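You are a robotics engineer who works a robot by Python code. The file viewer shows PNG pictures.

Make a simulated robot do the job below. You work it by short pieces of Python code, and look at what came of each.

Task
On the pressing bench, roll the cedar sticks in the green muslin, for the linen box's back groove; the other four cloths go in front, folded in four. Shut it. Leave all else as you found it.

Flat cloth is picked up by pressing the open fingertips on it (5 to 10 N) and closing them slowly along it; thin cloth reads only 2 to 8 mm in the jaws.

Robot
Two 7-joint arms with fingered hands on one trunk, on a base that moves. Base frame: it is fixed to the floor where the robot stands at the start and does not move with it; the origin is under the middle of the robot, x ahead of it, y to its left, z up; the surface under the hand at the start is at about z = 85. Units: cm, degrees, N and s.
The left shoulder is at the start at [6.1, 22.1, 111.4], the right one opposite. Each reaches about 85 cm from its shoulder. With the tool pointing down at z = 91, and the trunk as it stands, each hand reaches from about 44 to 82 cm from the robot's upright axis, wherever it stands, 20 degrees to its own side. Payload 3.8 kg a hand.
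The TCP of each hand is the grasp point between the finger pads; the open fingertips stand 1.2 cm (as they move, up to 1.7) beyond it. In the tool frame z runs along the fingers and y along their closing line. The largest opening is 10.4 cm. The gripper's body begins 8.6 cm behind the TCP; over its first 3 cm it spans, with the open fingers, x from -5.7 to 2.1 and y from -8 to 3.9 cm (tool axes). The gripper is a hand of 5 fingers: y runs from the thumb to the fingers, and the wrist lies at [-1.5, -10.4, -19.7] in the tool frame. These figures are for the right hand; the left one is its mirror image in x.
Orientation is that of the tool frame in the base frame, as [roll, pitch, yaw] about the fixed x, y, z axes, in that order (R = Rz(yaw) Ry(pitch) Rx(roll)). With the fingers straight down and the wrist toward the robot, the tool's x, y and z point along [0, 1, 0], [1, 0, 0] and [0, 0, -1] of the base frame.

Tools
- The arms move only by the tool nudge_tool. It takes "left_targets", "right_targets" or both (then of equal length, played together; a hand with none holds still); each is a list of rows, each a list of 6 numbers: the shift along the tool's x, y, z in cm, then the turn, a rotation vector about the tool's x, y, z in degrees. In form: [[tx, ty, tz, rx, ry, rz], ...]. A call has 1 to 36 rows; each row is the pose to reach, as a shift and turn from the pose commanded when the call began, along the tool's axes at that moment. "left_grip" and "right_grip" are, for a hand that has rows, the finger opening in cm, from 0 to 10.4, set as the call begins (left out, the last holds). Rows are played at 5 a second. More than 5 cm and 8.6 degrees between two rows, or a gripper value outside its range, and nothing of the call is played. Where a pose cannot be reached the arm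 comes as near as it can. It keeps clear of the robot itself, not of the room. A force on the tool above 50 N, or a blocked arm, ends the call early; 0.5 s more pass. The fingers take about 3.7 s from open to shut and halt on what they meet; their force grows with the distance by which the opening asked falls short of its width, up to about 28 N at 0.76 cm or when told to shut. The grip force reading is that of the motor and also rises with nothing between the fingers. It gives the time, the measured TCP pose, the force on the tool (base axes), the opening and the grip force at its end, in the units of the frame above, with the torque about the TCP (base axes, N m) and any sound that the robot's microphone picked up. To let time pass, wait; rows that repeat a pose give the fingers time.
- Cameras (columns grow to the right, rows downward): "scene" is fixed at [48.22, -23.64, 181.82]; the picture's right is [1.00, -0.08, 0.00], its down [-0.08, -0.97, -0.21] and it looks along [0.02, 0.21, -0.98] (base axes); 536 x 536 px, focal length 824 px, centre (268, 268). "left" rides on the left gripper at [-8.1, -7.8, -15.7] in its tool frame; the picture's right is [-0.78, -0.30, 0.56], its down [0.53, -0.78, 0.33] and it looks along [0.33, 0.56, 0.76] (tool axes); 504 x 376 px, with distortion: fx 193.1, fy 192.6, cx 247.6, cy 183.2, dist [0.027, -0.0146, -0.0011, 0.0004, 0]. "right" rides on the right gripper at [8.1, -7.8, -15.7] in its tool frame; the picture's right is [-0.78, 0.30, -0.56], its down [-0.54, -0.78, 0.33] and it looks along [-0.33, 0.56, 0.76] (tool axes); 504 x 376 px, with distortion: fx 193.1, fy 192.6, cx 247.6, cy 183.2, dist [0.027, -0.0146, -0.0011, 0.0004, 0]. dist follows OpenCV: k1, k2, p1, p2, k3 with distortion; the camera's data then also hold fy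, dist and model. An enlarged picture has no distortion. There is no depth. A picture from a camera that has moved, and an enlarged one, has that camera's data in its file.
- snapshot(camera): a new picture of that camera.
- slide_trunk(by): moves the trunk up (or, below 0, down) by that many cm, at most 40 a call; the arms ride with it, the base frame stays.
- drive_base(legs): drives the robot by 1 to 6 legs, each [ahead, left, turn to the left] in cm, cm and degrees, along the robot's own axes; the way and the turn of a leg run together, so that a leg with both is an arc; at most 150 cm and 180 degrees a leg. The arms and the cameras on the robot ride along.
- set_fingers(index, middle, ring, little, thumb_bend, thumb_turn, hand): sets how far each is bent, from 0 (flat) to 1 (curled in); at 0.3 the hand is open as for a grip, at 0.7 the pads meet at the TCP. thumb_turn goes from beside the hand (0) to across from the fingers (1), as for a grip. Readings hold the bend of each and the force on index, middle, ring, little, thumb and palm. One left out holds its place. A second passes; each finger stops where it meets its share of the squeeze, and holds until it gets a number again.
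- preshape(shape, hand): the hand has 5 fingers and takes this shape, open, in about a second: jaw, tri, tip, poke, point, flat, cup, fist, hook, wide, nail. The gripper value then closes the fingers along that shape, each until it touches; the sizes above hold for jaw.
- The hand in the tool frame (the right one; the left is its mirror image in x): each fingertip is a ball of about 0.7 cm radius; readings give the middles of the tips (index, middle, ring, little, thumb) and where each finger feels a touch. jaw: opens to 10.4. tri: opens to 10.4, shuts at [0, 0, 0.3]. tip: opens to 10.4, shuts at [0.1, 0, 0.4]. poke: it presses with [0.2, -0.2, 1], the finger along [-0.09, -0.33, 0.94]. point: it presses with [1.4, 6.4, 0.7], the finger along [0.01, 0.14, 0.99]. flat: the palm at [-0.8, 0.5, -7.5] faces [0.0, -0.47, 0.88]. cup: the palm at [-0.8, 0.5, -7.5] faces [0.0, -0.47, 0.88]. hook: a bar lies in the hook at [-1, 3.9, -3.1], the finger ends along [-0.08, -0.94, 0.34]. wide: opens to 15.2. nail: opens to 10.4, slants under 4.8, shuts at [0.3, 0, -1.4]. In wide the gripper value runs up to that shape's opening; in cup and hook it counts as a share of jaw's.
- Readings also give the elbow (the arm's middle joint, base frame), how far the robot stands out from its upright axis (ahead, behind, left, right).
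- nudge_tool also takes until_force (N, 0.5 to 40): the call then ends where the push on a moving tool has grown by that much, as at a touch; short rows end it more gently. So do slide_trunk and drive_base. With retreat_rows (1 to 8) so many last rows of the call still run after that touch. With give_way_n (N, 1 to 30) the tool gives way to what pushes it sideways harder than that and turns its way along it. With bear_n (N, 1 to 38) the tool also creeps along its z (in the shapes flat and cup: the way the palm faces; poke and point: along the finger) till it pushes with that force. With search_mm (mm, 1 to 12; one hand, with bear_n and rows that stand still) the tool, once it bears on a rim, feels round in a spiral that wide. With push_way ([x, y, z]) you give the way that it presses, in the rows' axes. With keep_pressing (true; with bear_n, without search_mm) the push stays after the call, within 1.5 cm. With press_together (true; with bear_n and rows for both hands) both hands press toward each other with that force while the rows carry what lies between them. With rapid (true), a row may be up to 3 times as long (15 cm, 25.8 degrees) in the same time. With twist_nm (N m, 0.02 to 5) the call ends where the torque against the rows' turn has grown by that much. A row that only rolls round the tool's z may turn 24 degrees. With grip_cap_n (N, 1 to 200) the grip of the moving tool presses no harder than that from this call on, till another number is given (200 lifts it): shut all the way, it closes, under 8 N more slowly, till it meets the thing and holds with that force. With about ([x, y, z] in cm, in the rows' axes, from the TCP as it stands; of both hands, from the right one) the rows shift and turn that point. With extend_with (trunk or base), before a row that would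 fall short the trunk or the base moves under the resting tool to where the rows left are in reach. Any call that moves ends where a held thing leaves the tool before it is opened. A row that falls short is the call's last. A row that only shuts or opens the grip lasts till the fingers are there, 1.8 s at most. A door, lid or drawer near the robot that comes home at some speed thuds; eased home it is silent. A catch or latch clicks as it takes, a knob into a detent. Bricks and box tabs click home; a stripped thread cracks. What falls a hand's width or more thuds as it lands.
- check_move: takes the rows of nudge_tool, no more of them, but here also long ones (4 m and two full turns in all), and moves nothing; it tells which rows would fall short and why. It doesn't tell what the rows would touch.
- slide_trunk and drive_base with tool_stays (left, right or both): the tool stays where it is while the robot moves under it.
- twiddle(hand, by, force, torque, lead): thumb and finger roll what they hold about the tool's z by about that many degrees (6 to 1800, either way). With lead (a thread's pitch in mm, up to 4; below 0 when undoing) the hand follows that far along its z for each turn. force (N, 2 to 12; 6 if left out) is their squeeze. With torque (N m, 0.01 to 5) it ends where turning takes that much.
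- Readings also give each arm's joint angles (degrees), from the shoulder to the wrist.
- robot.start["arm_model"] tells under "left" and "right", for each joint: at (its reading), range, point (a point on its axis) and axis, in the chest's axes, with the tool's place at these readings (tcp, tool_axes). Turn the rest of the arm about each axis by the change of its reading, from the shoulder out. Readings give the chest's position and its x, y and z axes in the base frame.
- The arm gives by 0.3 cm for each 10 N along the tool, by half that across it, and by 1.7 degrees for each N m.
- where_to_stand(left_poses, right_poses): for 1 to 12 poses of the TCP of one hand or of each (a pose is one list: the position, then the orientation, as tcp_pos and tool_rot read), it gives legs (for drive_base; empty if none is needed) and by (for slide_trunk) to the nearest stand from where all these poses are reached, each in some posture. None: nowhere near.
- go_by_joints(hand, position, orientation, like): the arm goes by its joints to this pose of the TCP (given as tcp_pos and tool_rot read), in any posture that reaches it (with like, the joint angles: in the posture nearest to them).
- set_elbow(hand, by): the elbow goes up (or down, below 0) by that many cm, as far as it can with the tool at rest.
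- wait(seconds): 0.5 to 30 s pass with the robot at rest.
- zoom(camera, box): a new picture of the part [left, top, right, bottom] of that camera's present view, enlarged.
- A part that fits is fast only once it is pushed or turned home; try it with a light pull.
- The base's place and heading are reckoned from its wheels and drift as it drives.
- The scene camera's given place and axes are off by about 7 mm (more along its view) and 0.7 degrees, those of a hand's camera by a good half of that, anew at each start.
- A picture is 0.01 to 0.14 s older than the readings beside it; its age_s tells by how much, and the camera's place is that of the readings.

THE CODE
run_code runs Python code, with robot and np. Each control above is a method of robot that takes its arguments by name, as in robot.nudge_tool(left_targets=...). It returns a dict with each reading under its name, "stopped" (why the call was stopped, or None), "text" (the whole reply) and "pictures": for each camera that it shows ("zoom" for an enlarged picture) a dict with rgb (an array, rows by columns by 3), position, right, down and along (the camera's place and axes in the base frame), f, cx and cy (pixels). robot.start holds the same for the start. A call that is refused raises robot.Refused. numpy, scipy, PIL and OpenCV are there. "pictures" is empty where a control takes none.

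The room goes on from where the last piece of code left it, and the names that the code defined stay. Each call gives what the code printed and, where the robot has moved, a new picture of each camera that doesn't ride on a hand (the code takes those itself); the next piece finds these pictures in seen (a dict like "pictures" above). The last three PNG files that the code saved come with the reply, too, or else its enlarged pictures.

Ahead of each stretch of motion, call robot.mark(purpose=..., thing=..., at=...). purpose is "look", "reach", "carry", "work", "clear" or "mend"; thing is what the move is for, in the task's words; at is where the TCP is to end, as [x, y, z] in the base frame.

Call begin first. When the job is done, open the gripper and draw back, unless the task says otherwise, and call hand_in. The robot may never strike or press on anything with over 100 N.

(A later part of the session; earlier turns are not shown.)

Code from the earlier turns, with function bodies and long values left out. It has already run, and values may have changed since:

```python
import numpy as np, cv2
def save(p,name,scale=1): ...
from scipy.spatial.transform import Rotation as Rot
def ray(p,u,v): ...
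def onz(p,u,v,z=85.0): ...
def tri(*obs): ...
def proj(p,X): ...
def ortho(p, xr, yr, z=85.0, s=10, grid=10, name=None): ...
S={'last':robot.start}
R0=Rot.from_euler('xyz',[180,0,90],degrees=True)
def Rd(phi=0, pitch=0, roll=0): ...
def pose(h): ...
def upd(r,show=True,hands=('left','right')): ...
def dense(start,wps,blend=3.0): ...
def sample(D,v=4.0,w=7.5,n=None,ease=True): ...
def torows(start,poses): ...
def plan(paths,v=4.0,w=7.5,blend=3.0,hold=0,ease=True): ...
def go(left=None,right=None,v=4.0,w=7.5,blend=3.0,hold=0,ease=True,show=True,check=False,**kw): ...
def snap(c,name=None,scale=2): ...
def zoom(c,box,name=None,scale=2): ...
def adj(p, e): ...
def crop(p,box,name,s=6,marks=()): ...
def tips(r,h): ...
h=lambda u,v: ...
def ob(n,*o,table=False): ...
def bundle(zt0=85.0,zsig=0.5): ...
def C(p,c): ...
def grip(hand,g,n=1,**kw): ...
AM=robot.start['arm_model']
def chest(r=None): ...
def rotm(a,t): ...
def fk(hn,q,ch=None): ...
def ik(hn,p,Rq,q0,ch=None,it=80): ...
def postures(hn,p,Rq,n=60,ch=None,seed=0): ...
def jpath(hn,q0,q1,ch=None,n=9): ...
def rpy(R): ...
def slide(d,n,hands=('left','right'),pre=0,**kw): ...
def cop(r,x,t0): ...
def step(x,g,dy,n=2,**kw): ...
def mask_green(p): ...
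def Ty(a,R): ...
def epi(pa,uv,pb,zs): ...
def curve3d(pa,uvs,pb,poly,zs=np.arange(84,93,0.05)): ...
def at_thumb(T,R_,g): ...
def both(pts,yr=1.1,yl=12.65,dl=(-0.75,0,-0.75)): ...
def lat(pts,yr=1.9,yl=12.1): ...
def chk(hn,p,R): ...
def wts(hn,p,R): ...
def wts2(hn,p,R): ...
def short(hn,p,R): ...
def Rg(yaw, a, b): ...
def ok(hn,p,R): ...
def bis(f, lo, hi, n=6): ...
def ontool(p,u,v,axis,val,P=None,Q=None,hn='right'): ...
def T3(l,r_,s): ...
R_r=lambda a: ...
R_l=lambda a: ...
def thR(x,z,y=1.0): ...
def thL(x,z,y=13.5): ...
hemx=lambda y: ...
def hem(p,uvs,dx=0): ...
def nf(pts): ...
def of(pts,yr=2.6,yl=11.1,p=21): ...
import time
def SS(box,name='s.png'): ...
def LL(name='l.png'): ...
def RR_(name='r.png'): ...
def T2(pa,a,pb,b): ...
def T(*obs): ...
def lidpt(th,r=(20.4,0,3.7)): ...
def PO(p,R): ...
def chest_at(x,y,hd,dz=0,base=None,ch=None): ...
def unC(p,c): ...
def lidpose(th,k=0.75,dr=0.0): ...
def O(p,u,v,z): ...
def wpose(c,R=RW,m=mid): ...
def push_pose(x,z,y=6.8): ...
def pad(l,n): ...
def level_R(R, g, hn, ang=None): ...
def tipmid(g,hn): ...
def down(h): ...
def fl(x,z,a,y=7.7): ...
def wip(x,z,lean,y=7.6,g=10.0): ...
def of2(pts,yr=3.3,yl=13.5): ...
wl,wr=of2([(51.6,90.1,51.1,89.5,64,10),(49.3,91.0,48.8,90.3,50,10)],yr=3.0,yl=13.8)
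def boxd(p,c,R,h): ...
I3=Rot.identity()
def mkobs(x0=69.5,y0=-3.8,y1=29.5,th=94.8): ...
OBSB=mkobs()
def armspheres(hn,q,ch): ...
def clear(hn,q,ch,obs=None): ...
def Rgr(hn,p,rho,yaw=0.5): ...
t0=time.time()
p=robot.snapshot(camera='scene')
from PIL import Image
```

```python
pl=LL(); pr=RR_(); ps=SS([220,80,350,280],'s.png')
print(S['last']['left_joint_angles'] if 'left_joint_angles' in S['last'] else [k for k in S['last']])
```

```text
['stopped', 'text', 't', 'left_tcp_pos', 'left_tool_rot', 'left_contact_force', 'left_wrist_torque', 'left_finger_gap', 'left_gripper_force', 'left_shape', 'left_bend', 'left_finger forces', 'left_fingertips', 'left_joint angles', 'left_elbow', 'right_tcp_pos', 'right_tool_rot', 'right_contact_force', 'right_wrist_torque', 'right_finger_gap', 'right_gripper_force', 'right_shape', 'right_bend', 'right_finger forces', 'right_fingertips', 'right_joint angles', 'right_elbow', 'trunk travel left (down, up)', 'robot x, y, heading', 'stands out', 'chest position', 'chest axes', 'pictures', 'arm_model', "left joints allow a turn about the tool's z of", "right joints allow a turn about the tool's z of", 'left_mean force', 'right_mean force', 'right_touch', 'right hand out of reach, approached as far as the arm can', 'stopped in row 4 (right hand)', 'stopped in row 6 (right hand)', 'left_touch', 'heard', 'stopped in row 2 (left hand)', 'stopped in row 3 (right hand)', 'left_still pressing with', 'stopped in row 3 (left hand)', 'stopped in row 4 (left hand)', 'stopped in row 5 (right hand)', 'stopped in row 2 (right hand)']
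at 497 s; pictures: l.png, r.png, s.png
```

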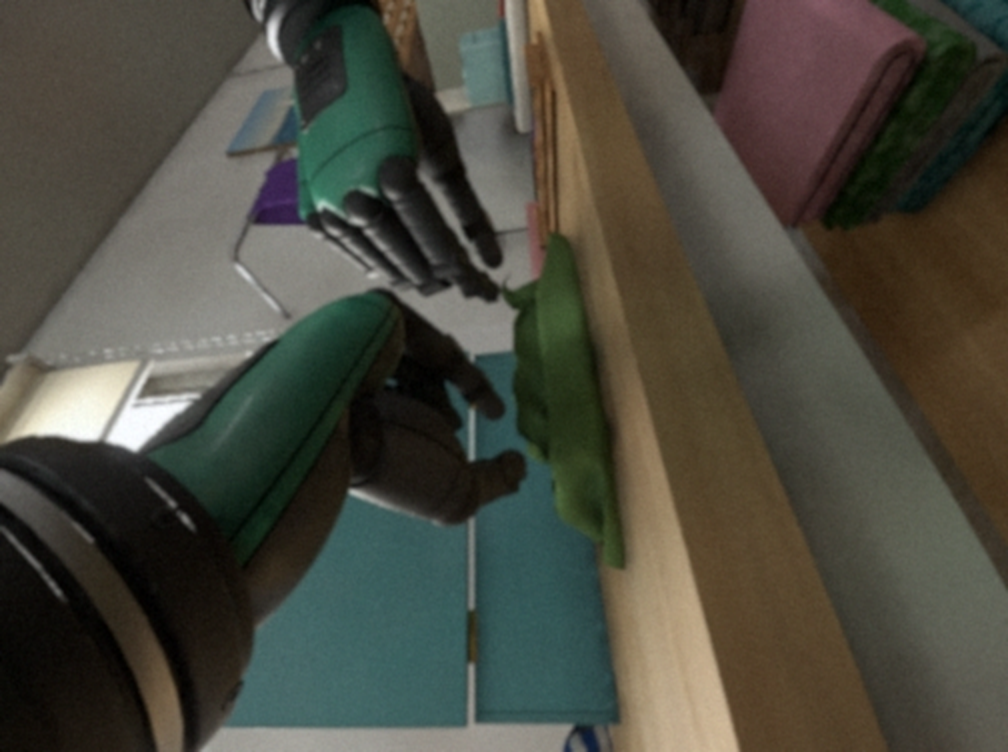

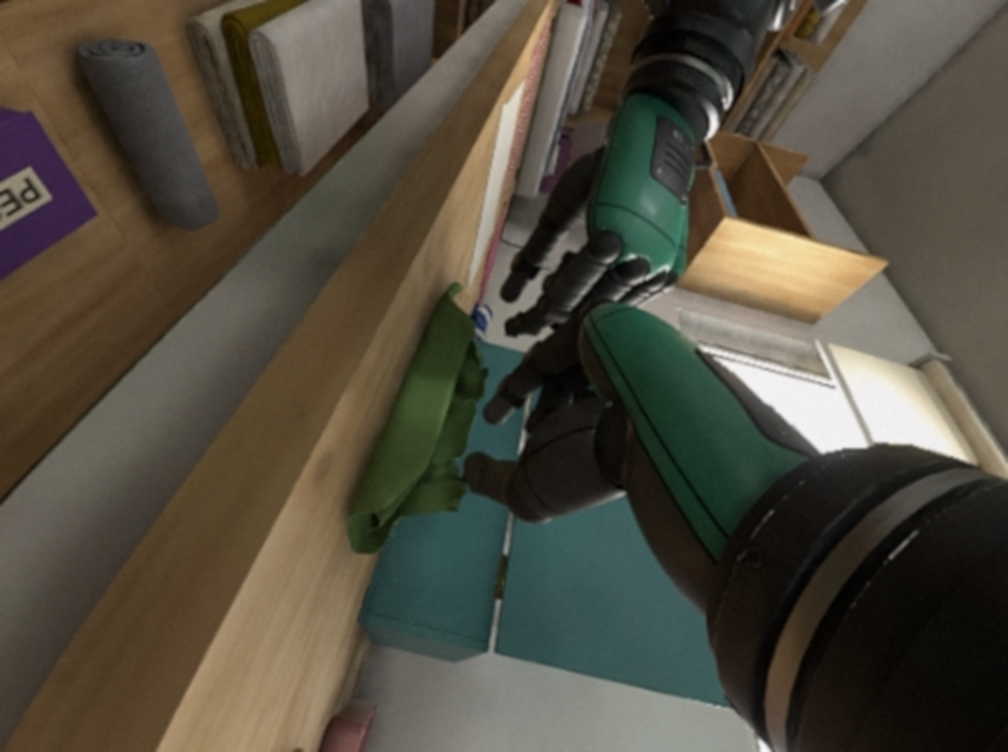

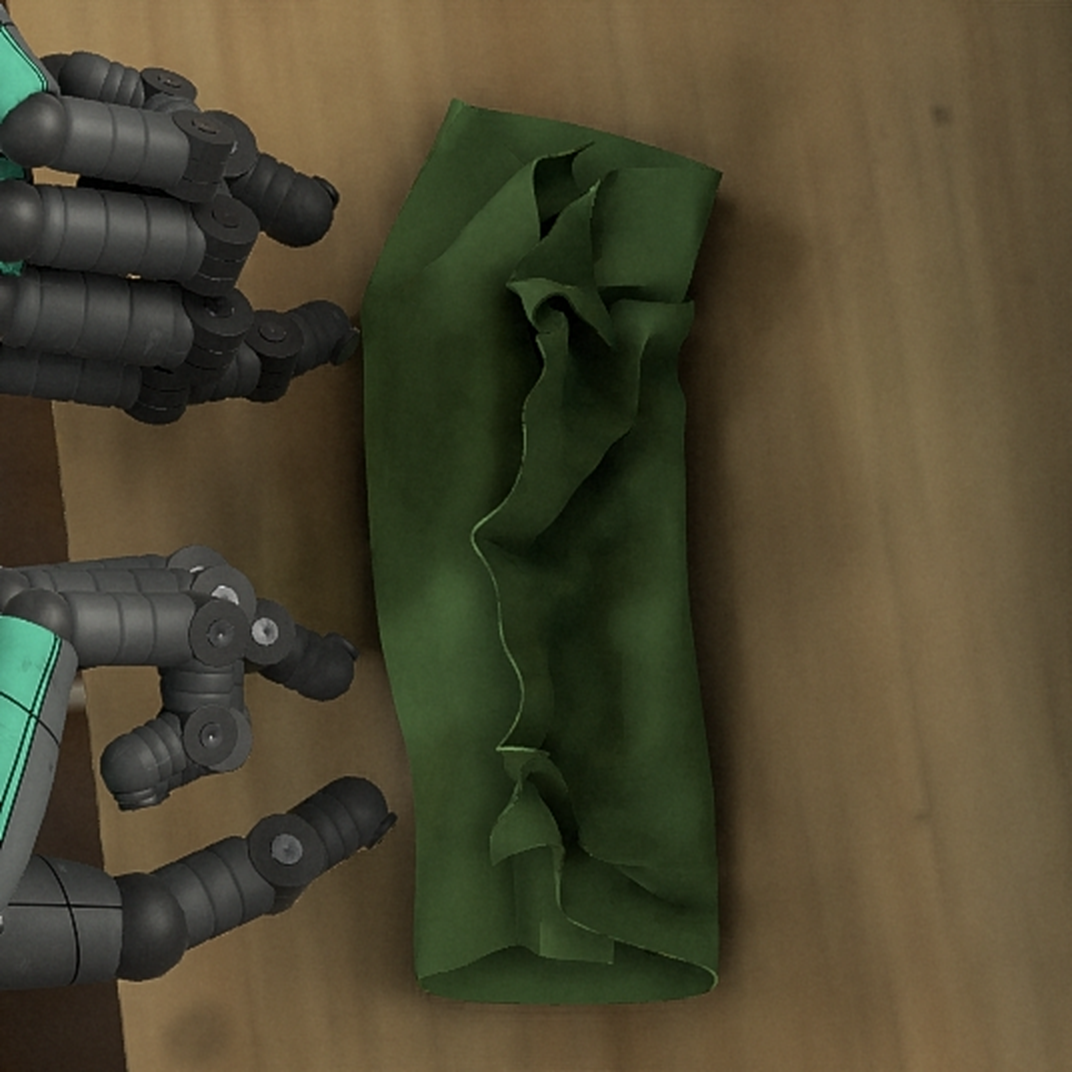

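```python
for hn in ('left','right'):
    q=S['last'][hn+'_joint angles']; P,R,pts,ax=fk(hn,np.array(q)); print(hn,q,np.round(P,1)); print(np.round(pts,1)); print(AM[hn]['range'])
print(chest())
print(robot.start.keys())
```

```text
left [86.4, 48.6, -122.7, 125.5, 137.7, 45.6, -123.1] [48.5 13.8 90.4]
[[  6.   26.8 118.9]
 [  5.9  33.7 118.9]
 [ 11.6  40.3 117.9]
 [ 26.5  54.  113.9]
 [ 29.7  45.5 107.8]
 [ 31.   25.7  97.6]
 [ 35.1  22.2  96.6]]
[[-66.0, 170.0], [-23.0, 147.0], [-147.0, 147.0], [2.0, 144.0], [-164.0, 164.0], [-115.0, 115.0], [-172.0, 172.0]]
right [-2.7, 37.3, -17.4, 126.8, 58.3, -31.2, -96.0] [48.9  3.1 91.2]
[[  6.   -3.6 118.9]
 [  6.  -10.5 118.9]
 [  5.1 -15.8 112. ]
 [  5.4 -27.5  94.9]
 [ 15.2 -22.7  94.8]
 [ 33.1 -10.3  99.6]
 [ 36.7  -6.4  98.1]]
[[-66.0, 170.0], [-23.0, 147.0], [-147.0, 147.0], [2.0, 144.0], [-164.0, 164.0], [-115.0, 115.0], [-172.0, 172.0]]
(array([  2.04,  11.58, 119.24]), array([[ 1. , -0. ,  0.1],
       [ 0. ,  1. ,  0. ],
       [-0.1,  0. ,  1. ]]))
dict_keys(['stopped', 'text', 't', 'left_tcp_pos', 'left_tool_rot', 'left_contact_force', 'left_wrist_torque', 'left_finger_gap', 'left_gripper_force', 'left_shape', 'left_bend', 'left_finger forces', 'left_fingertips', 'left_joint angles', 'left_elbow', 'right_tcp_pos', 'right_tool_rot', 'right_contact_force', 'right_wrist_torque', 'right_finger_gap', 'right_gripper_force', 'right_shape', 'right_bend', 'right_finger forces', 'right_fingertips', 'right_joint angles', 'right_elbow', 'trunk travel left (down, up)', 'robot x, y, heading', 'stands out', 'chest position', 'chest axes', 'pictures', 'arm_model'])
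at 497 s; pictures: none, as the robot has not moved
```

```python
import itertools,time
t0=time.time(); res=[]
for hn,ty,bases in (('right',6.0,[(14,y,hd) for y in (-10,-20,-30) for hd in (30,50,70)]),('left',16.3,[(14,y,hd) for y in (32,42,52) for hd in (-30,-50,-70)])):
    for b in bases:
        for dz in (0,14):
            ch=chest_at(*b,dz)
            for p,rho in ((36,12),(42,12)):
                ps_=postures(hn,np.array([73.5,ty,92.8]),Rgr(hn,p,rho),10,ch)
                for q,el,mg in ps_:
                    c=clear(hn,q,ch)
                    res.append((c[0],round(mg),hn,b,dz,p,rho,np.round(el),np.round(q),c[1:]))
        if time.time()-t0>200: break
print(time.time()-t0,len(res))
for hn in ('right','left'):
  for p in (36,42):
    rr_=[r for r in res if r[2]==hn and r[1]>=8 and r[5]==p]; rr_.sort(key=lambda r:-r[0])
    for r in rr_[:12]: print(r)
    print()
```

```text
7.189944267272949 363
(2.3, 26, 'right', (14, -10, 70), 0, 36, 12, array([ 60., -28., 111.]), array([-36.,  67.,  48., 103.,  77., -89.,  72.]), ('flange', 'lid'))
(2.3, 42, 'right', (14, -20, 70), 0, 36, 12, array([ 64., -30., 118.]), array([  95.,   87.,  -97.,   91.,  -89.,   73., -100.]), ('flange', 'lid'))
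(2.3, 37, 'right', (14, -20, 70), 0, 36, 12, array([ 64., -30., 116.]), array([ 26.,  84., -23.,  91.,  86., -78.,  80.]), ('flange', 'lid'))
(2.2, 24, 'right', (14, -10, 50), 0, 36, 12, array([ 61., -28., 122.]), array([ 115.,   68., -123.,   89.,  -80.,   67., -106.]), ('flange', 'lid'))
(2.2, 34, 'right', (14, -10, 50), 0, 36, 12, array([ 61., -29., 115.]), array([ 71.,  69., -66.,  89.,  84., -81.,  74.]), ('flange', 'lid'))
(2.2, 21, 'right', (14, -10, 50), 0, 36, 12, array([ 60., -27., 108.]), array([  46.,   59.,  -30.,   89., -111.,   94., -109.]), ('fore', 'lid'))
(2.2, 23, 'right', (14, -10, 50), 14, 36, 12, array([ 62., -24., 132.]), array([  97.,   60., -124.,   78.,  -78.,   48., -109.]), ('flange', 'lid'))
(2.2, 43, 'right', (14, -10, 50), 14, 36, 12, array([ 59., -27., 120.]), array([ 44.,  58., -47.,  78.,  69., -72.,  68.]), ('fore', 'lid'))
(2.2, 41, 'right', (14, -10, 70), 0, 36, 12, array([ 61., -28., 121.]), array([  74.,  105.,  -81.,  103.,  -85.,   68., -106.]), ('flange', 'lid'))
(2.2, 22, 'right', (14, -10, 70), 0, 36, 12, array([ 60., -27., 108.]), array([ -28.,   64.,   44.,  103., -107.,   93., -109.]), ('fore', 'lid'))
(2.2, 51, 'right', (14, -10, 70), 14, 36, 12, array([ 63., -24., 133.]), array([  58.,   95.,  -87.,   93.,  -86.,   46., -107.]), ('flange', 'lid'))
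(2.2, 14, 'right', (14, -10, 70), 14, 36, 12, array([ 62., -26., 129.]), array([-52.,  80.,  32.,  93.,  85., -55.,  73.]), ('flange', 'lid'))

(3.4, 29, 'right', (14, -10, 50), 0, 42, 12, array([ 62., -27., 121.]), array([ 111.,   66., -118.,   82.,  -73.,   70., -112.]), ('flange', 'lid'))
(3.4, 31, 'right', (14, -10, 50), 0, 42, 12, array([ 61., -28., 114.]), array([ 72.,  67., -66.,  82.,  89., -84.,  70.]), ('flange', 'lid'))
(3.4, 27, 'right', (14, -10, 50), 14, 42, 12, array([ 62., -23., 130.]), array([  93.,   58., -120.,   71.,  -70.,   53., -118.]), ('flange', 'lid'))
(3.4, 44, 'right', (14, -10, 70), 0, 42, 12, array([ 62., -27., 121.]), array([  73.,  103.,  -80.,   97.,  -78.,   71., -111.]), ('flange', 'lid'))
(3.4, 26, 'right', (14, -10, 70), 0, 42, 12, array([ 61., -27., 112.]), array([-36.,  70.,  47.,  97.,  84., -89.,  70.]), ('flange', 'lid'))
(3.4, 21, 'right', (14, -10, 70), 0, 42, 12, array([ 60., -27., 109.]), array([ -25.,   66.,   42.,   97., -101.,   94., -111.]), ('flange', 'lid'))
(3.4, 21, 'right', (14, -10, 70), 14, 42, 12, array([ 64., -15., 139.]), array([-34., 114., -18.,  87., 143., -32.,  46.]), ('flange', 'lid'))
(3.4, 55, 'right', (14, -10, 70), 14, 42, 12, array([ 64., -23., 132.]), array([  59.,   92.,  -87.,   87.,  -76.,   50., -116.]), ('flange', 'lid'))
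(3.4, 18, 'right', (14, -20, 50), 0, 42, 12, array([ 62., -26., 123.]), array([ 112.,   44., -129.,   64.,  -58.,   65., -114.]), ('flange', 'lid'))
(3.4, 32, 'right', (14, -20, 50), 0, 42, 12, array([ 62., -28., 115.]), array([ 83.,  49., -77.,  64.,  89., -83.,  71.]), ('flange', 'lid'))
(3.4, 21, 'right', (14, -20, 50), 14, 42, 12, array([ 61., -23., 130.]), array([  92.,   37., -126.,   51.,  -55.,   54., -121.]), ('flange', 'lid'))
(3.4, 46, 'right', (14, -20, 50), 14, 42, 12, array([ 60., -25., 123.]), array([ 70.,  41., -78.,  51.,  87., -69.,  64.]), ('flange', 'lid'))

(2.2, 25, 'left', (14, 42, -70), 0, 36, 12, array([ 65.,  52., 119.]), array([-41.,  93.,  37.,  93., -88.,  71., -97.]), ('flange', 'lid'))
(2.2, 42, 'left', (14, 42, -70), 0, 36, 12, array([ 65.,  53., 118.]), array([ 96.,  88., -97.,  93., -90.,  73., -97.]), ('flange', 'lid'))
(2.2, 36, 'left', (14, 42, -70), 0, 36, 12, array([ 65.,  53., 115.]), array([ 15.,  83., -11.,  93.,  84., -79.,  82.]), ('flange', 'lid'))
(2.2, 46, 'left', (14, 42, -70), 14, 36, 12, array([ 65.,  49., 130.]), array([  78.,   80., -101.,   84.,  -89.,   52.,  -99.]), ('flange', 'lid'))
(2.2, 51, 'left', (14, 42, -70), 14, 36, 12, array([ 64.,  51., 124.]), array([ 21.,  73., -31.,  84.,  77., -64.,  80.]), ('flange', 'lid'))
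(2.2, 29, 'left', (14, 52, -70), 0, 36, 12, array([ 65.,  52., 121.]), array([ 110.,   67., -118.,   75.,  -80.,   68.,  -97.]), ('flange', 'lid'))
(2.2, 35, 'left', (14, 52, -70), 0, 36, 12, array([ 65.,  53., 115.]), array([ 74.,  68., -69.,  75.,  83., -80.,  83.]), ('flange', 'lid'))
(2.2, 28, 'left', (14, 52, -70), 14, 36, 12, array([ 64.,  48., 130.]), array([  92.,   59., -119.,   64.,  -74.,   50., -102.]), ('flange', 'lid'))
(2.2, 51, 'left', (14, 52, -70), 14, 36, 12, array([ 64.,  51., 124.]), array([ 60.,  60., -68.,  64.,  80., -64.,  79.]), ('flange', 'lid'))
(2.1, 49, 'left', (14, 32, -70), 14, 36, 12, array([ 64.,  46., 133.]), array([  58.,   96.,  -87.,   95.,  -87.,   46., -104.]), ('fore', 'lid'))
(1.9, 12, 'left', (14, 32, -70), 14, 36, 12, array([ 63.,  48., 129.]), array([-54.,  79.,  34.,  95.,  83., -55.,  75.]), ('fore', 'lid'))
(1.8, 44, 'left', (14, 42, -70), 14, 36, 12, array([ 63.,  51., 121.]), array([  13.,   67.,  -16.,   84., -111.,   71., -103.]), ('fore', 'lid'))

(3.4, 13, 'left', (14, 32, -70), 14, 42, 12, array([ 65.,  36., 140.]), array([-35., 117., -21.,  89., 151., -29.,  43.]), ('flange', 'lid'))
(3.4, 53, 'left', (14, 32, -70), 14, 42, 12, array([ 64.,  45., 132.]), array([  58.,   94.,  -87.,   89.,  -76.,   49., -113.]), ('fore', 'lid'))
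(3.4, 25, 'left', (14, 42, -70), 0, 42, 12, array([ 65.,  51., 120.]), array([ -41.,   96.,   35.,   88.,  -78.,   71., -103.]), ('flange', 'lid'))
(3.4, 40, 'left', (14, 42, -70), 0, 42, 12, array([ 65.,  52., 118.]), array([  92.,   87.,  -94.,   88.,  -83.,   75., -102.]), ('flange', 'lid'))
(3.4, 34, 'left', (14, 42, -70), 0, 42, 12, array([ 65.,  52., 115.]), array([ 28.,  82., -24.,  88.,  90., -81.,  78.]), ('flange', 'lid'))
(3.4, 48, 'left', (14, 42, -70), 14, 42, 12, array([ 65.,  48., 129.]), array([  76.,   78.,  -99.,   77.,  -79.,   54., -107.]), ('flange', 'lid'))
(3.4, 49, 'left', (14, 42, -70), 14, 42, 12, array([ 64.,  50., 124.]), array([ 28.,  73., -38.,  77.,  85., -66.,  73.]), ('flange', 'lid'))
(3.4, 33, 'left', (14, 52, -70), 0, 42, 12, array([ 65.,  51., 120.]), array([ 106.,   66., -114.,   69.,  -73.,   70., -103.]), ('flange', 'lid'))
(3.4, 34, 'left', (14, 52, -70), 0, 42, 12, array([ 65.,  52., 115.]), array([ 77.,  66., -71.,  69.,  90., -81.,  79.]), ('flange', 'lid'))
(3.4, 33, 'left', (14, 52, -70), 14, 42, 12, array([ 64.,  47., 129.]), array([  87.,   57., -114.,   56.,  -66.,   55., -111.]), ('flange', 'lid'))
(3.4, 49, 'left', (14, 52, -70), 14, 42, 12, array([ 63.,  50., 124.]), array([ 63.,  58., -71.,  56.,  89., -66.,  72.]), ('flange', 'lid'))
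(3.2, 42, 'left', (14, 42, -70), 14, 42, 12, array([ 63.,  50., 121.]), array([  18.,   66.,  -19.,   77., -104.,   73., -108.]), ('fore', 'lid'))
at 497 s; pictures: none, as the robot has not moved
```

```python
for b,dz in (((12.5,42,-70),7),((12.5,40,-65),10),((12.5,38,-70),10)):
    ch=chest_at(*b,dz); print('==',b,dz)
    for nm,p_,R_ in (('pick',[54.0,7.3,86.3],Rgr('left',0,5)),('mid',[62,44,100],Rgr('left',5,5)),('mid2',[78,40,101],Rgr('left',20,8)),('in',[78,17,101],Rgr('left',28,10)),('place',[73.9,16.3,92.8],Rgr('left',34,12))):
        print(nm)
        for q,el,mg in postures('left',np.array(p_),R_,24,ch):
            if mg>5: print('   ',np.round(q),np.round(el),round(mg),clear('left',q,ch))
```

```text
== (12.5, 42, -70) 7
pick
    [  97.   45. -126.  107.   51.  -82.  147.] [ 60.  32. 125.] 21 (2.8, 'elbow', 'lid')
    [  32.   42.  -48.  106.   11. -104.  112.] [ 56.  41. 106.] 11 (8.6, 'flange', 'bench')
mid
mid2
    [  62.  128.  -80.  111.  -89.   52. -117.] [ 54.  67. 135.] 19 (6.9, 'cam', 'lid')
    [112.  10. 102. 111.  99.  64. 130.] [ 52.  23. 133.] 33 (6.4, 'fore', 'lid')
    [ 96.   8.  95. 111. 109.  78. 133.] [ 51.  22. 126.] 31 (3.1, 'fore', 'lid')
    [ 89.   7.  92. 111. -66. -85. -44.] [ 51.  22. 122.] 30 (2.1, 'fore', 'lid')
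    [-54.  49.  72. 111.  64. -87.  55.] [ 53.  68. 116.] 12 (6.9, 'cam', 'lid')
    [ 150.  137. -115.  111.   51. -100.   47.] [ 52.  64. 109.] 10 (6.9, 'cam', 'lid')
    [ -17.   38.   63.  111. -139.  107. -140.] [ 51.  60. 106.] 8 (6.9, 'cam', 'lid')
    [ -12.   36.   63.  111.   37. -110.   36.] [ 51.  58. 104.] 5 (6.9, 'cam', 'lid')
in
    [-22. 102.  13.  86.  95. -65.  77.] [ 64.  51. 130.] 44 (5.0, 'wrist', 'lid')
    [ 100.   86. -100.   86.   84.  -74.   77.] [ 64.  52. 126.] 41 (4.6, 'fore', 'lid')
    [  95.   86.  -94.   86.  -96.   75. -103.] [ 64.  52. 126.] 40 (4.6, 'fore', 'lid')
    [ 86.  -5.  84.  86. -70. -86.  -4.] [ 45.  19. 121.] 18 (-0.5, 'fore', 'lid')
    [  22.   74.   -7.   86. -111.   87. -106.] [ 63.  51. 119.] 28 (3.4, 'fore', 'lid')
    [ 21.  73.  -5.  86.  67. -89.  73.] [ 63.  51. 118.] 26 (3.3, 'fore', 'lid')
    [  63.    2.   60.   86.  -43. -104.    8.] [ 47.  24. 111.] 11 (-1.8, 'fore', 'lid')
place
    [ -42.  102.   21.   87.  -80.   53. -100.] [ 64.  49. 129.] 24 (2.1, 'wrist', 'lid')
    [ 85.  85. -97.  87. -91.  62. -99.] [ 64.  51. 124.] 50 (2.0, 'fore', 'lid')
    [ 26.  80. -31.  87.  81. -69.  80.] [ 63.  52. 121.] 46 (1.8, 'fore', 'lid')
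    [ 79.  -8.  91.  87. -64. -84.  -3.] [ 43.  19. 117.] 15 (-2.1, 'fore', 'lid')
    [  11.   60.    3.   87. -120.   87. -107.] [ 60.  51. 112.] 28 (0.6, 'fore', 'lid')
    [ 15.  47.  13.  87.  46. -96.  66.] [ 57.  48. 107.] 19 (-0.4, 'fore', 'lid')
    [  53.   -2.   62.   87.  -34. -102.   13.] [ 44.  26. 107.] 13 (-2.1, 'fore', 'lid')
== (12.5, 40, -65) 10
pick
    [  31.   37.  -50.  103.    6. -100.  110.] [ 54.  42. 107.] 15 (8.6, 'flange', 'bench')
mid
mid2
    [  63.  120.  -82.  109.  -94.   51. -116.] [ 54.  67. 136.] 27 (6.9, 'cam', 'lid')
    [108.   7. 107. 109. 103.  63. 129.] [ 52.  23. 134.] 30 (6.6, 'fore', 'lid')
    [ 85.   3.  94. 109. -62. -83. -44.] [ 50.  22. 123.] 26 (2.5, 'fore', 'lid')
    [-57.  55.  66. 109.  66. -78.  57.] [ 52.  68. 121.] 9 (6.9, 'cam', 'lid')
    [ 151.  135. -123.  109.   51.  -94.   47.] [ 51.  64. 112.] 12 (6.9, 'cam', 'lid')
    [  47.    7.   73.  109.  -30. -108.  -20.] [ 48.  31. 108.] 7 (6.2, 'fore', 'lid')
    [  -7.   33.   56.  109. -147.  107. -147.] [ 49.  57. 106.] 8 (6.9, 'cam', 'lid')
    [  -5.   32.   56.  109.   30. -108.   31.] [ 49.  56. 105.] 7 (6.9, 'cam', 'lid')
in
    [ -47.  105.   33.   84.  -85.   61. -104.] [ 63.  50. 133.] 19 (5.0, 'wrist', 'lid')
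    [ 129.   76. -140.   84.  -87.   63. -103.] [ 63.  50. 132.] 7 (5.0, 'wrist', 'lid')
    [  99.   80. -104.   84.  -95.   69. -104.] [ 63.  51. 129.] 43 (5.0, 'fore', 'lid')
    [ 92.  80. -96.  84.  84. -70.  76.] [ 63.  51. 128.] 45 (4.9, 'fore', 'lid')
    [ 83.  -9.  85.  84. -68. -84.  -4.] [ 45.  20. 123.] 14 (-0.2, 'fore', 'lid')
    [ 36.  72. -27.  84.  69. -83.  73.] [ 62.  51. 122.] 32 (3.5, 'fore', 'lid')
    [  28.   61.   -7.   84. -124.   92. -111.] [ 61.  50. 117.] 23 (2.3, 'fore', 'lid')
    [ 28.  61.  -7.  84.  56. -92.  68.] [ 61.  49. 117.] 23 (2.3, 'fore', 'lid')
    [  59.   -1.   58.   84.  -40. -101.    9.] [ 46.  25. 113.] 14 (-1.7, 'fore', 'lid')
    [  29.   44.   10.   84.   36. -103.   57.] [ 58.  45. 111.] 12 (-0.0, 'fore', 'lid')
place
    [ -52.  116.   18.   84.  -66.   41. -105.] [ 63.  45. 134.] 14 (1.8, 'fore', 'lid')
    [  91.   77. -108.   84.  -89.   57. -101.] [ 63.  50. 127.] 39 (2.0, 'fore', 'lid')
    [ 35.  72. -39.  84.  75. -70.  78.] [ 62.  51. 121.] 45 (1.5, 'fore', 'lid')
    [ 76. -12.  91.  84. -61. -81.  -2.] [ 43.  20. 119.] 11 (-2.1, 'fore', 'lid')
    [  19.   51.   -1.   84. -129.   88. -112.] [ 58.  49. 111.] 27 (-0.1, 'fore', 'lid')
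    [ 50.  -5.  60.  84. -32. -98.  14.] [ 44.  26. 109.] 17 (-2.0, 'fore', 'lid')
    [ 20.  40.   9.  84.  39. -95.  62.] [ 55.  47. 108.] 20 (-1.0, 'fore', 'lid')
== (12.5, 38, -70) 10
pick
    [  87.   51. -121.  111.   42.  -85.  149.] [ 62.  31. 124.] 23 (1.5, 'elbow', 'lid')
    [  72.   55. -104.  111.   35.  -90.  142.] [ 62.  34. 121.] 25 (1.1, 'elbow', 'lid')
    [ 39.  53. -65. 111.  20. -98. 126.] [ 59.  38. 113.] 17 (6.4, 'elbow', 'lid')
mid
mid2
    [  54.  131.  -85.  110.  -84.   40. -122.] [ 53.  62. 140.] 16 (6.9, 'cam', 'lid')
    [107.  16. 104. 110. 104.  66. 123.] [ 54.  21. 134.] 34 (5.8, 'fore', 'lid')
    [ 88.  13.  97. 110. -63. -83. -51.] [ 53.  20. 125.] 32 (1.7, 'fore', 'lid')
    [-57.  43.  72. 110.  64. -81.  50.] [ 50.  66. 119.] 9 (6.9, 'cam', 'lid')
    [ 141.  142. -111.  110.   54.  -93.   43.] [ 49.  62. 113.] 5 (6.9, 'cam', 'lid')
    [  45.   13.   81.  110.  -29. -110.  -25.] [ 50.  29. 108.] 5 (4.9, 'fore', 'lid')
    [ -18.   32.   68.  110. -141.  104. -148.] [ 48.  56. 107.] 11 (6.9, 'cam', 'lid')
    [  -8.   28.   68.  110.   29. -109.   24.] [ 48.  52. 105.] 6 (6.9, 'cam', 'lid')
in
    [-11. 116. -18.  91. 113. -46.  72.] [ 62.  46. 139.] 31 (5.0, 'wrist', 'lid')
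    [112.   2. 115.  91.  84.  59. 165.] [ 48.  17. 136.] 7 (3.9, 'fore', 'lid')
    [ 96.  -3. 100.  91. 100.  73. 166.] [ 46.  15. 129.] 6 (1.7, 'fore', 'lid')
    [  81.   93.  -86.   91.  -96.   69. -104.] [ 63.  51. 129.] 46 (4.9, 'fore', 'lid')
    [ 119.   93. -122.   91.   83.  -71.   75.] [ 63.  51. 128.] 25 (4.7, 'fore', 'lid')
    [ 83.  -4.  88.  91. -68. -84. -11.] [ 45.  16. 123.] 19 (-0.0, 'fore', 'lid')
    [  -6.   74.   17.   91. -111.   84. -108.] [ 62.  51. 121.] 31 (3.2, 'fore', 'lid')
    [  9.  54.  21.  91.  48. -99.  62.] [ 59.  47. 113.] 16 (1.0, 'fore', 'lid')
    [  57.    3.   63.   91.  -39. -104.    4.] [ 47.  21. 112.] 11 (-1.8, 'fore', 'lid')
place
    [-32. 117. -11.  90. 124. -33.  69.] [ 63.  42. 137.] 30 (2.1, 'fore', 'lid')
    [106.   4. 124.  90.  90.  56. 163.] [ 49.  17. 132.] 9 (-2.3, 'fore', 'lid')
    [ -57.   91.   38.   90.  -90.   55. -101.] [ 63.  49. 128.] 9 (2.0, 'fore', 'lid')
    [  96.   89. -114.   90.  -91.   56. -101.] [ 63.  49. 128.] 33 (2.0, 'fore', 'lid')
    [  73.   89.  -91.   90.  -91.   56. -101.] [ 63.  49. 128.] 54 (1.9, 'fore', 'lid')
    [ 20.  89. -37.  90.  88. -57.  79.] [ 63.  49. 127.] 54 (1.9, 'fore', 'lid')
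    [ 76.  -7.  95.  90. -61. -83.  -9.] [ 44.  16. 119.] 16 (-2.3, 'fore', 'lid')
    [  -3.   60.   13.   90. -119.   82. -109.] [ 59.  50. 114.] 33 (0.4, 'fore', 'lid')
    [  48.   -2.   65.   90.  -30. -101.    9.] [ 44.  24. 108.] 14 (-2.0, 'fore', 'lid')
    [  9.  36.  26.  90.  36. -99.  57.] [ 53.  45. 106.] 16 (-1.8, 'fore', 'lid')
at 497 s; pictures: none, as the robot has not moved
```

```python
def simpath(hn,wps,q0=None,ch=None,p0=None,n=8,pr=True):
    from scipy.spatial.transform import Slerp
    q=np.array(S['last'][hn+'_joint angles'] if q0 is None else q0,float); P,R=p0 or pose(hn)
    for p1,R1 in wps:
        sl=Slerp([0,1],Rot.concatenate([R,R1]))
        for t in np.linspace(0,1,n+1)[1:]:
            q,e=ik(hn,np.array(P)*(1-t)+np.array(p1)*t,sl(t),q,ch)
        if pr: print(np.round(p1,1),np.round(q),round(e,2),np.round(fk(hn,q,ch)[2][3]),clear(hn,q,ch or chest()))
        P,R=np.array(p1,float),R1
    return q
RLp=Rgr('left',0,5)
q=simpath('left',[([50,12,97],RLp),([54,7.3,92],RLp),([54,7.3,86.3],RLp),([57,12,101],RLp)])
go(left=[([50,12,97],RLp),([54,7.3,92],RLp),([54,7.3,86.3],RLp)],right=[([42,-8,97],pose('right')[1]),([38,-20,102],Rd(15,20))],check=True)
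for q_,el,mg in postures('left',np.array([54,7.3,86.3]),RLp,30): print(np.round(q_),np.round(el),round(mg))
```

```text
[50 12 97] [  25.  -17.  -24.  115.  161.  102. -162.] 0.0 [18. 24. 94.] (18.2, 'flange', 'handle')
[54.   7.3 92. ] [  27.  -19.  -25.   99.  160.   90. -156.] 0.02 [18. 23. 95.] (14.3, 'flange', 'bench')
[54.   7.3 86.3] [  22.  -17.  -26.   96.  160.   82. -154.] 0.01 [16. 24. 93.] (8.6, 'flange', 'bench')
[ 57  12 101] [  40.  -19.  -17.   99.  164.  101. -163.] 0.0 [24. 23. 98.] (10.2, 'flange', 'handle')
18 rows: left hand would fall short: row 5, 6, 7, 8, 9, 10, 11, 12, 13, 14, 15 (row 5: joint 5 at its end (1 is at the shoulder); short by 0.5 cm and 6.0 degrees; another posture of the arm reaches the last pose; with extend_with the robot looks for a place from which the rows are in reach)
right hand would fall short: row 7, 8, 9, 10, 11, 12, 13, 14, 15, 16, 17, 18 (row 7: joint 4 at its end (1 is at the shoulder); short by 0.8 cm and 6.0 degrees; the last pose is in reach with the trunk moved by 10.0 cm; with extend_with the robot looks for a place from which the rows are in reach)
left fingertips at the last pose, as now bent (base frame): [[55.6, 7.3, 85.9], [53.6, 8.6, 90.9], [53.3, 10.3, 91.7], [53.2, 11.4, 92.2], [52.3, 7.2, 86.0]]
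right fingertips at the last pose, as now bent (base frame): [[39.5, -19.7, 102.1], [36.5, -21.4, 106.3], [36.2, -23.2, 107.0], [36.2, -24.3, 107.5], [36.7, -20.4, 101.1]]
[ 120.   -0. -140.   96. -117.   41.  -63.] [ 33.  32. 129.] 7
[  97.   17. -113.   96. -132.   62.  -81.] [ 35.  40. 118.] 32
[  89.   19. -104.   96.   43.  -67.   94.] [ 34.  41. 115.] 42
[  79.   21.  -93.   96. -143.   72.  -93.] [ 33.  41. 111.] 21
[  51.   14.  -62.   96. -164.   84. -116.] [ 28.  39. 100.] 0
[ 33.   0. -41.  96.  -3. -86.  44.] [21. 32. 94.] 23
[ 19. -23. -22.  96. -25. -80.  20.] [15. 21. 94.] 0
[  20.  -22.  -22.   96.  155.   80. -159.] [15. 22. 94.] 1
at 497 s; pictures: scene
```

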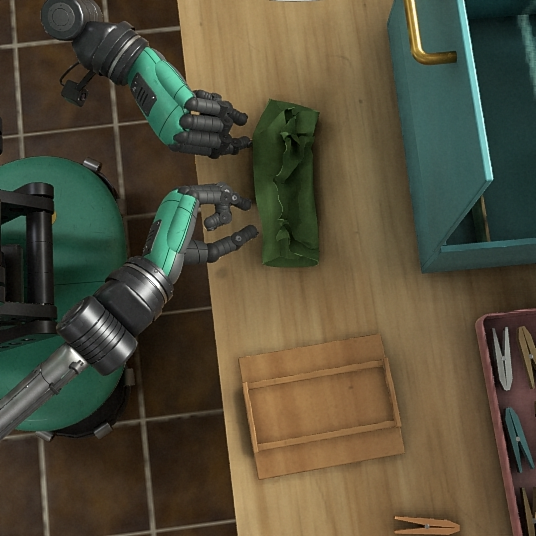

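```python
Rl0=pose('left')[1]
q1=simpath('left',[([46,17,99],Rl0)])
tg=np.array([53.5,8.5,98])
P_=postures('left',tg,RLp,40)
for q_,el,mg in P_: print(np.round(q_),np.round(el),round(mg))
np.set_printoptions(precision=2,suppress=True)
for like in ([89,19,-104,110,43,-80,94],[97,17,-113,110,-132,75,-81]):
    q2,e=ik('left',tg,RLp,like); print(np.round(q2),e)
    for t in np.linspace(0,1,11):
        q=q1*(1-t)+q2*t; P,R,pts,_=fk('left',q); print(round(t,1),P,'z',R[:,2],clear('left',q,chest()))
go(right=[([44,-6,95],pose('right')[1]),([46,-22,100],Rd(20,25))],check=True)
```

```text
[46 17 99] [ 101.   63. -124.  141.  150.   40. -132.] 0.0 [ 21.  59. 119.] (16.0, 'flange', 'bench')
[ 147.   -6. -146.  103.  -87.   27.  -76.] [ 26.  29. 140.] 1
[  92.   24.  -89.  103. -129.   80.  -96.] [ 34.  43. 117.] 35
[ 85.  24. -81. 103.  46. -85.  80.] [ 33.  43. 114.] 30
[  59.   14.  -54.  103. -156.   98. -120.] [ 30.  38. 103.] 8
[ 59.  14. -54. 103.  24. -98.  60.] [ 30.  38. 103.] 17
[  43.   -3.  -36.  103.    1. -103.   39.] [25. 30. 97.] 12
[  31.  -23.  -23.  103.  158.   99. -161.] [20. 21. 96.] 0
[ 31. -22. -23. 103. -22. -99.  19.] [20. 22. 96.] 1
[ 97.  24. -93. 103.  54. -77.  86.] 0.00026924806079469256
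0.0 [46. 17. 99.] z [ 0.89 -0.08 -0.44] (16.0, 'flange', 'bench')
0.1 [44.39 11.53 99.92] z [ 0.79 -0.33 -0.52] (16.4, 'flange', 'bench')
0.2 [41.86  7.52 99.8 ] z [ 0.6  -0.5  -0.62] (16.6, 'flange', 'bench')
0.3 [39.36  5.23 98.7 ] z [ 0.38 -0.56 -0.74] (16.4, 'flange', 'bench')
0.4 [37.72  4.46 97.01] z [ 0.18 -0.49 -0.85] (16.0, 'flange', 'bench')
0.5 [37.44  4.78 95.26] z [ 0.03 -0.35 -0.94] (15.5, 'flange', 'bench')
0.6 [38.64  5.63 93.93] z [-0.07 -0.19 -0.98] (15.3, 'flange', 'bench')
0.7 [41.16  6.54 93.37] z [-0.14 -0.06 -0.99] (15.6, 'flange', 'bench')
0.8 [44.71  7.28 93.78] z [-0.16  0.   -0.99] (16.6, 'flange', 'bench')
0.9 [48.96  7.87 95.29] z [-0.12 -0.02 -0.99] (16.6, 'wrist', 'handle')
1.0 [53.5  8.5 98. ] z [ 0.   -0.09 -1.  ] (14.6, 'flange', 'handle')
[ 106.   23. -103.  103. -121.   71.  -90.] 0.00041128412644068435
0.0 [46. 17. 99.] z [ 0.89 -0.08 -0.44] (16.0, 'flange', 'bench')
0.1 [ 47.88  13.7  107.56] z [ 0.98 -0.2   0.  ] (13.0, 'cam', 'bench')
0.2 [ 45.19   9.91 115.13] z [ 0.83 -0.35  0.42] (13.4, 'cam', 'bench')
0.3 [ 39.02   6.62 119.58] z [ 0.49 -0.5   0.72] (16.4, 'cam', 'bench')
0.4 [ 31.56   4.58 119.68] z [ 0.03 -0.59  0.81] (19.7, 'cam', 'bench')
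0.5 [ 25.48   4.11 115.49] z [-0.43 -0.61  0.67] (20.2, 'cam', 'handle')
0.6 [ 23.06   4.99 108.42] z [-0.77 -0.55  0.34] (20.4, 'cam', 'handle')
0.7 [ 25.53   6.6  100.83] z [-0.89 -0.44 -0.11] (19.6, 'wrist', 'handle')
0.8 [32.67  8.13 95.33] z [-0.78 -0.3  -0.55] (17.5, 'wrist', 'handle')
0.9 [42.85  8.88 94.05] z [-0.45 -0.18 -0.87] (16.3, 'wrist', 'handle')
1.0 [53.5  8.5 98. ] z [ 0.   -0.09 -1.  ] (14.6, 'flange', 'handle')
15 rows: every row is in reach
right fingertips at the last pose, as now bent (base frame): [[47.5, -21.5, 100.2], [44.2, -23.7, 104.1], [44.1, -25.4, 104.7], [44.1, -26.6, 105.2], [44.8, -22.5, 99.0]]
at 497 s; pictures: scene
```

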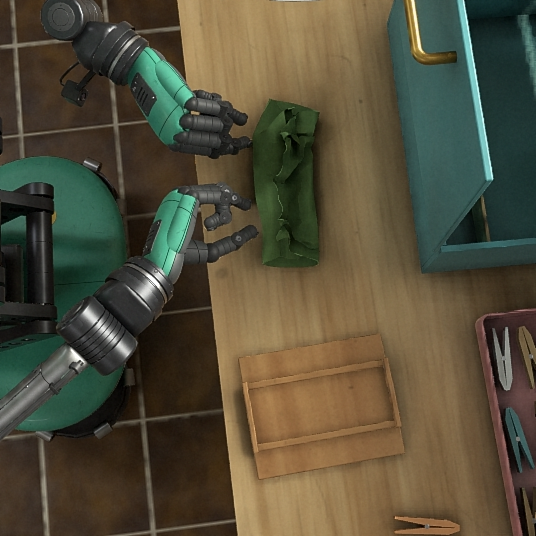

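```python
robot.mark(purpose='clear',thing='muslin roll',at=[48,-14,97])
pth=dict(left=[([47,16,97.5],Rl0)],right=[([45,-5,95],pose('right')[1]),([48,-14,97],Rd(55,40))])
r=go(**pth,check=True)
if 'short' not in r['text']:
    go(**pth)
    robot.mark(purpose='reach',thing='muslin roll',at=[54,7.3,86.3])
    upd(robot.preshape(shape='jaw',hand='left'),True,('left',))
    r=robot.go_by_joints(hand='left',position=[53.8,7.8,96],orientation=list(map(float,RLp.as_euler('xyz',degrees=True))),like=[97,24,-93,103,54,-77,86]); upd(r)
    print(r['left_joint angles'],r['left_elbow'],r['right_joint angles'])
    pl=LL(); pr=RR_(); ps=SS([200,60,380,300],'s.png')
```

```text
13 rows: every row is in reach
left fingertips at the last pose, as now bent (base frame): [[47.4, 14.4, 97.8], [43.2, 17.0, 100.3], [43.1, 17.8, 102.0], [43.0, 18.2, 103.1], [47.2, 17.6, 96.9]]
right fingertips at the last pose, as now bent (base frame): [[48.9, -12.9, 97.6], [46.9, -17.2, 100.3], [47.7, -18.9, 100.8], [48.4, -19.9, 101.2], [47.5, -14.9, 95.7]]
t 499.9 stopped: None
  left [46.99 16.03 97.53] [148.6 -58.5  30.6] F [-0.2 -0.4 -0.5] gap 1.9 gf 0.1 ff [0.0, 0.0, 0.0, 0.0, 0.0, 0.1]
  right [ 48.04 -14.07  96.95] [139.8  -0.5 145.2] F [-0.3  0.5  0. ] gap 1.68 gf 0.1 ff [0.0, 0.0, 0.1, 0.0, 0.1, 0.0]
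  >> left joints allow a turn about the tool's z of: [20.0, -210.0]
  >> right joints allow a turn about the tool's z of: [30.0, -140.0]
t 500.8 stopped: None
  left [47.   16.   97.51] [148.8 -58.6  30.4] F [ 0.2 -0.5 -0.5] gap 9.91 gf 0.0 ff [0.0, 0.0, 0.0, 0.1, 0.0, 0.0]
t 505.0 stopped: None
  left [53.87  7.83 95.97] [-179.9    4.8   90.6] F [ 0.  -0.6 -0.2] gap 10.39 gf 0.1 ff [0.1, 0.1, 0.0, 0.0, 0.0, 0.0]
  right [ 48.09 -14.08  96.95] [139.8  -0.4 145.1] F [-0.4  0.5  0.1] gap 1.68 gf 0.1 ff [0.0, 0.0, 0.0, 0.0, 0.1, 0.1]
[92.2, 22.9, -91.9, 101.3, 50.1, -77.6, 85.5] [33.9, 42.4, 117.19] [-9.8, 56.8, 12.9, 110.3, 125.1, -48.6, -69.2]
at 505 s; pictures: scene, l.png, r.png, s.png
```

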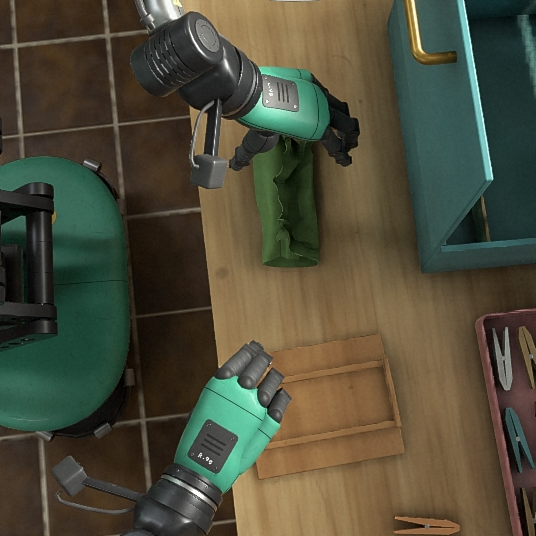

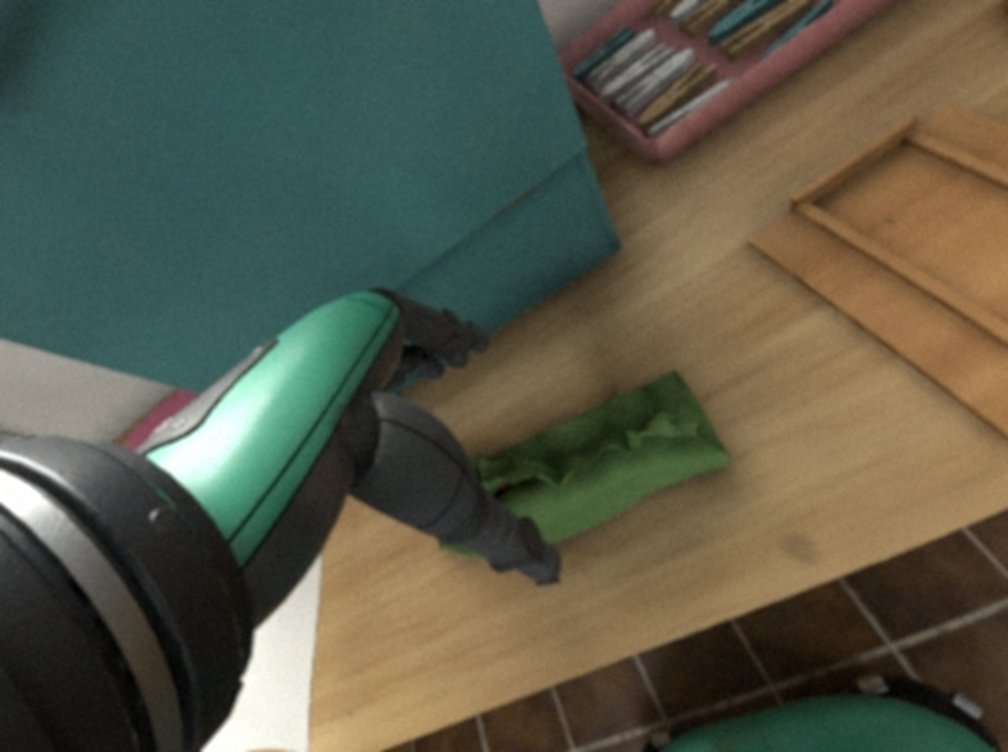

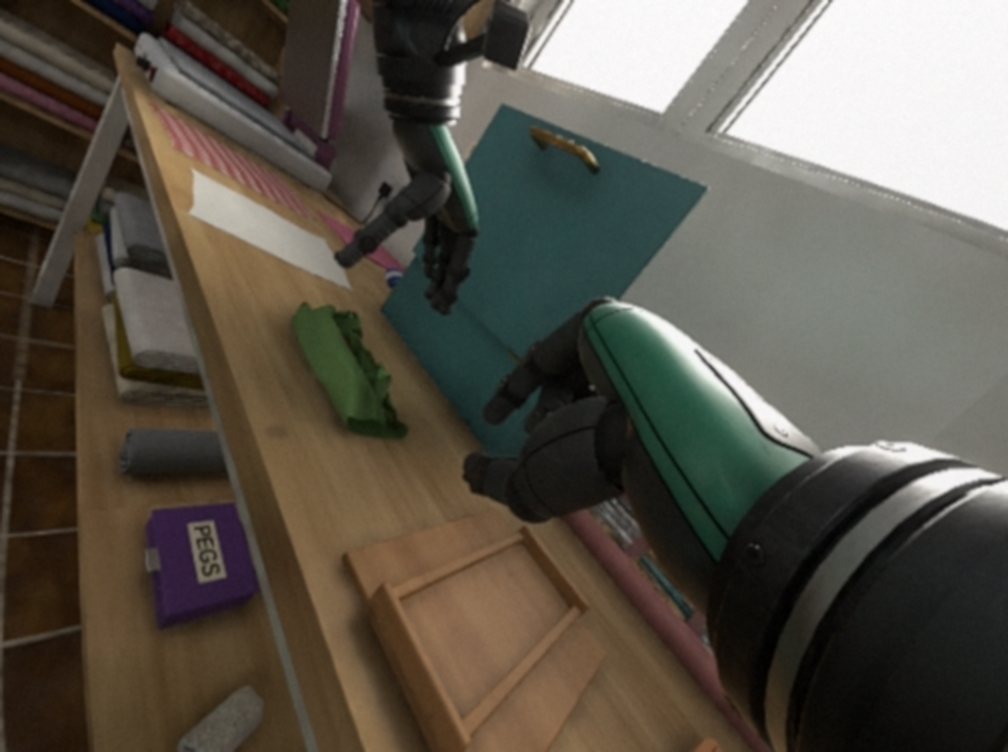

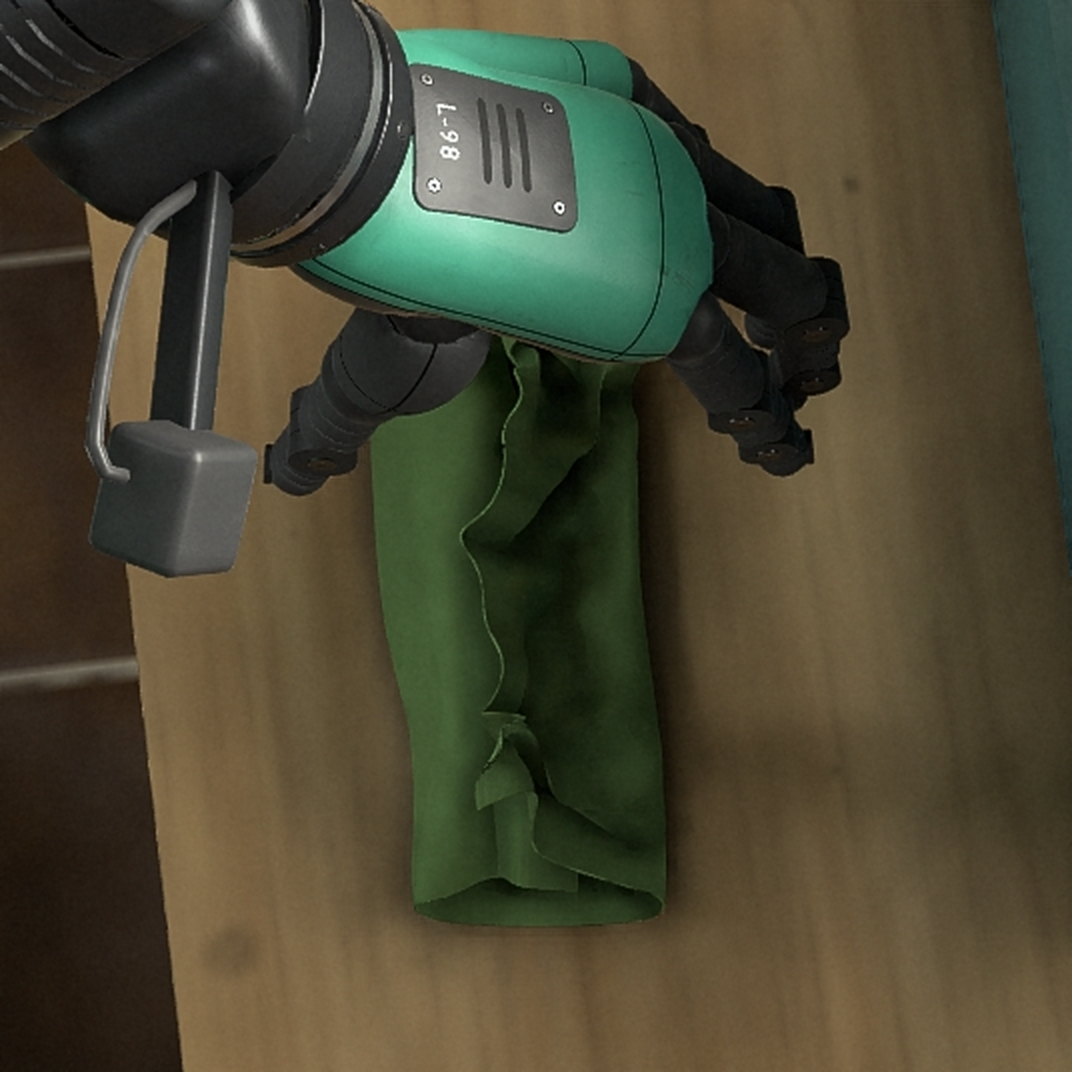

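```python
tp=tips(S['last'],'left'); print(tp)
print('thumb',O(ps,297,468,tp[4][2]+0.5),'index',O(ps,788,450,tp[0][2]+0.5))
for uv in ((385,600),(642,600),(415,900),(665,900),(372,450),(638,450)): print(uv,O(ps,*uv,85.8))
z1=C(zoom('right',[135,140,225,230],'r.png'),'right')
```

```text
[[59.8   7.28 95.72]
 [59.66  8.96 95.43]
 [59.87 10.58 95.67]
 [59.48 12.27 97.47]
 [47.91  7.71 95.67]]
thumb [48.38  7.5  96.17] index [60.38  7.05 96.22]
(385, 600) [50.53  7.32 85.8 ]
(642, 600) [57.49  6.8  85.8 ]
(415, 900) [50.69 -1.08 85.8 ]
(665, 900) [57.34 -1.59 85.8 ]
(372, 450) [50.5  11.64 85.8 ]
(638, 450) [57.78 11.09 85.8 ]
at 505 s; pictures: r.png
```

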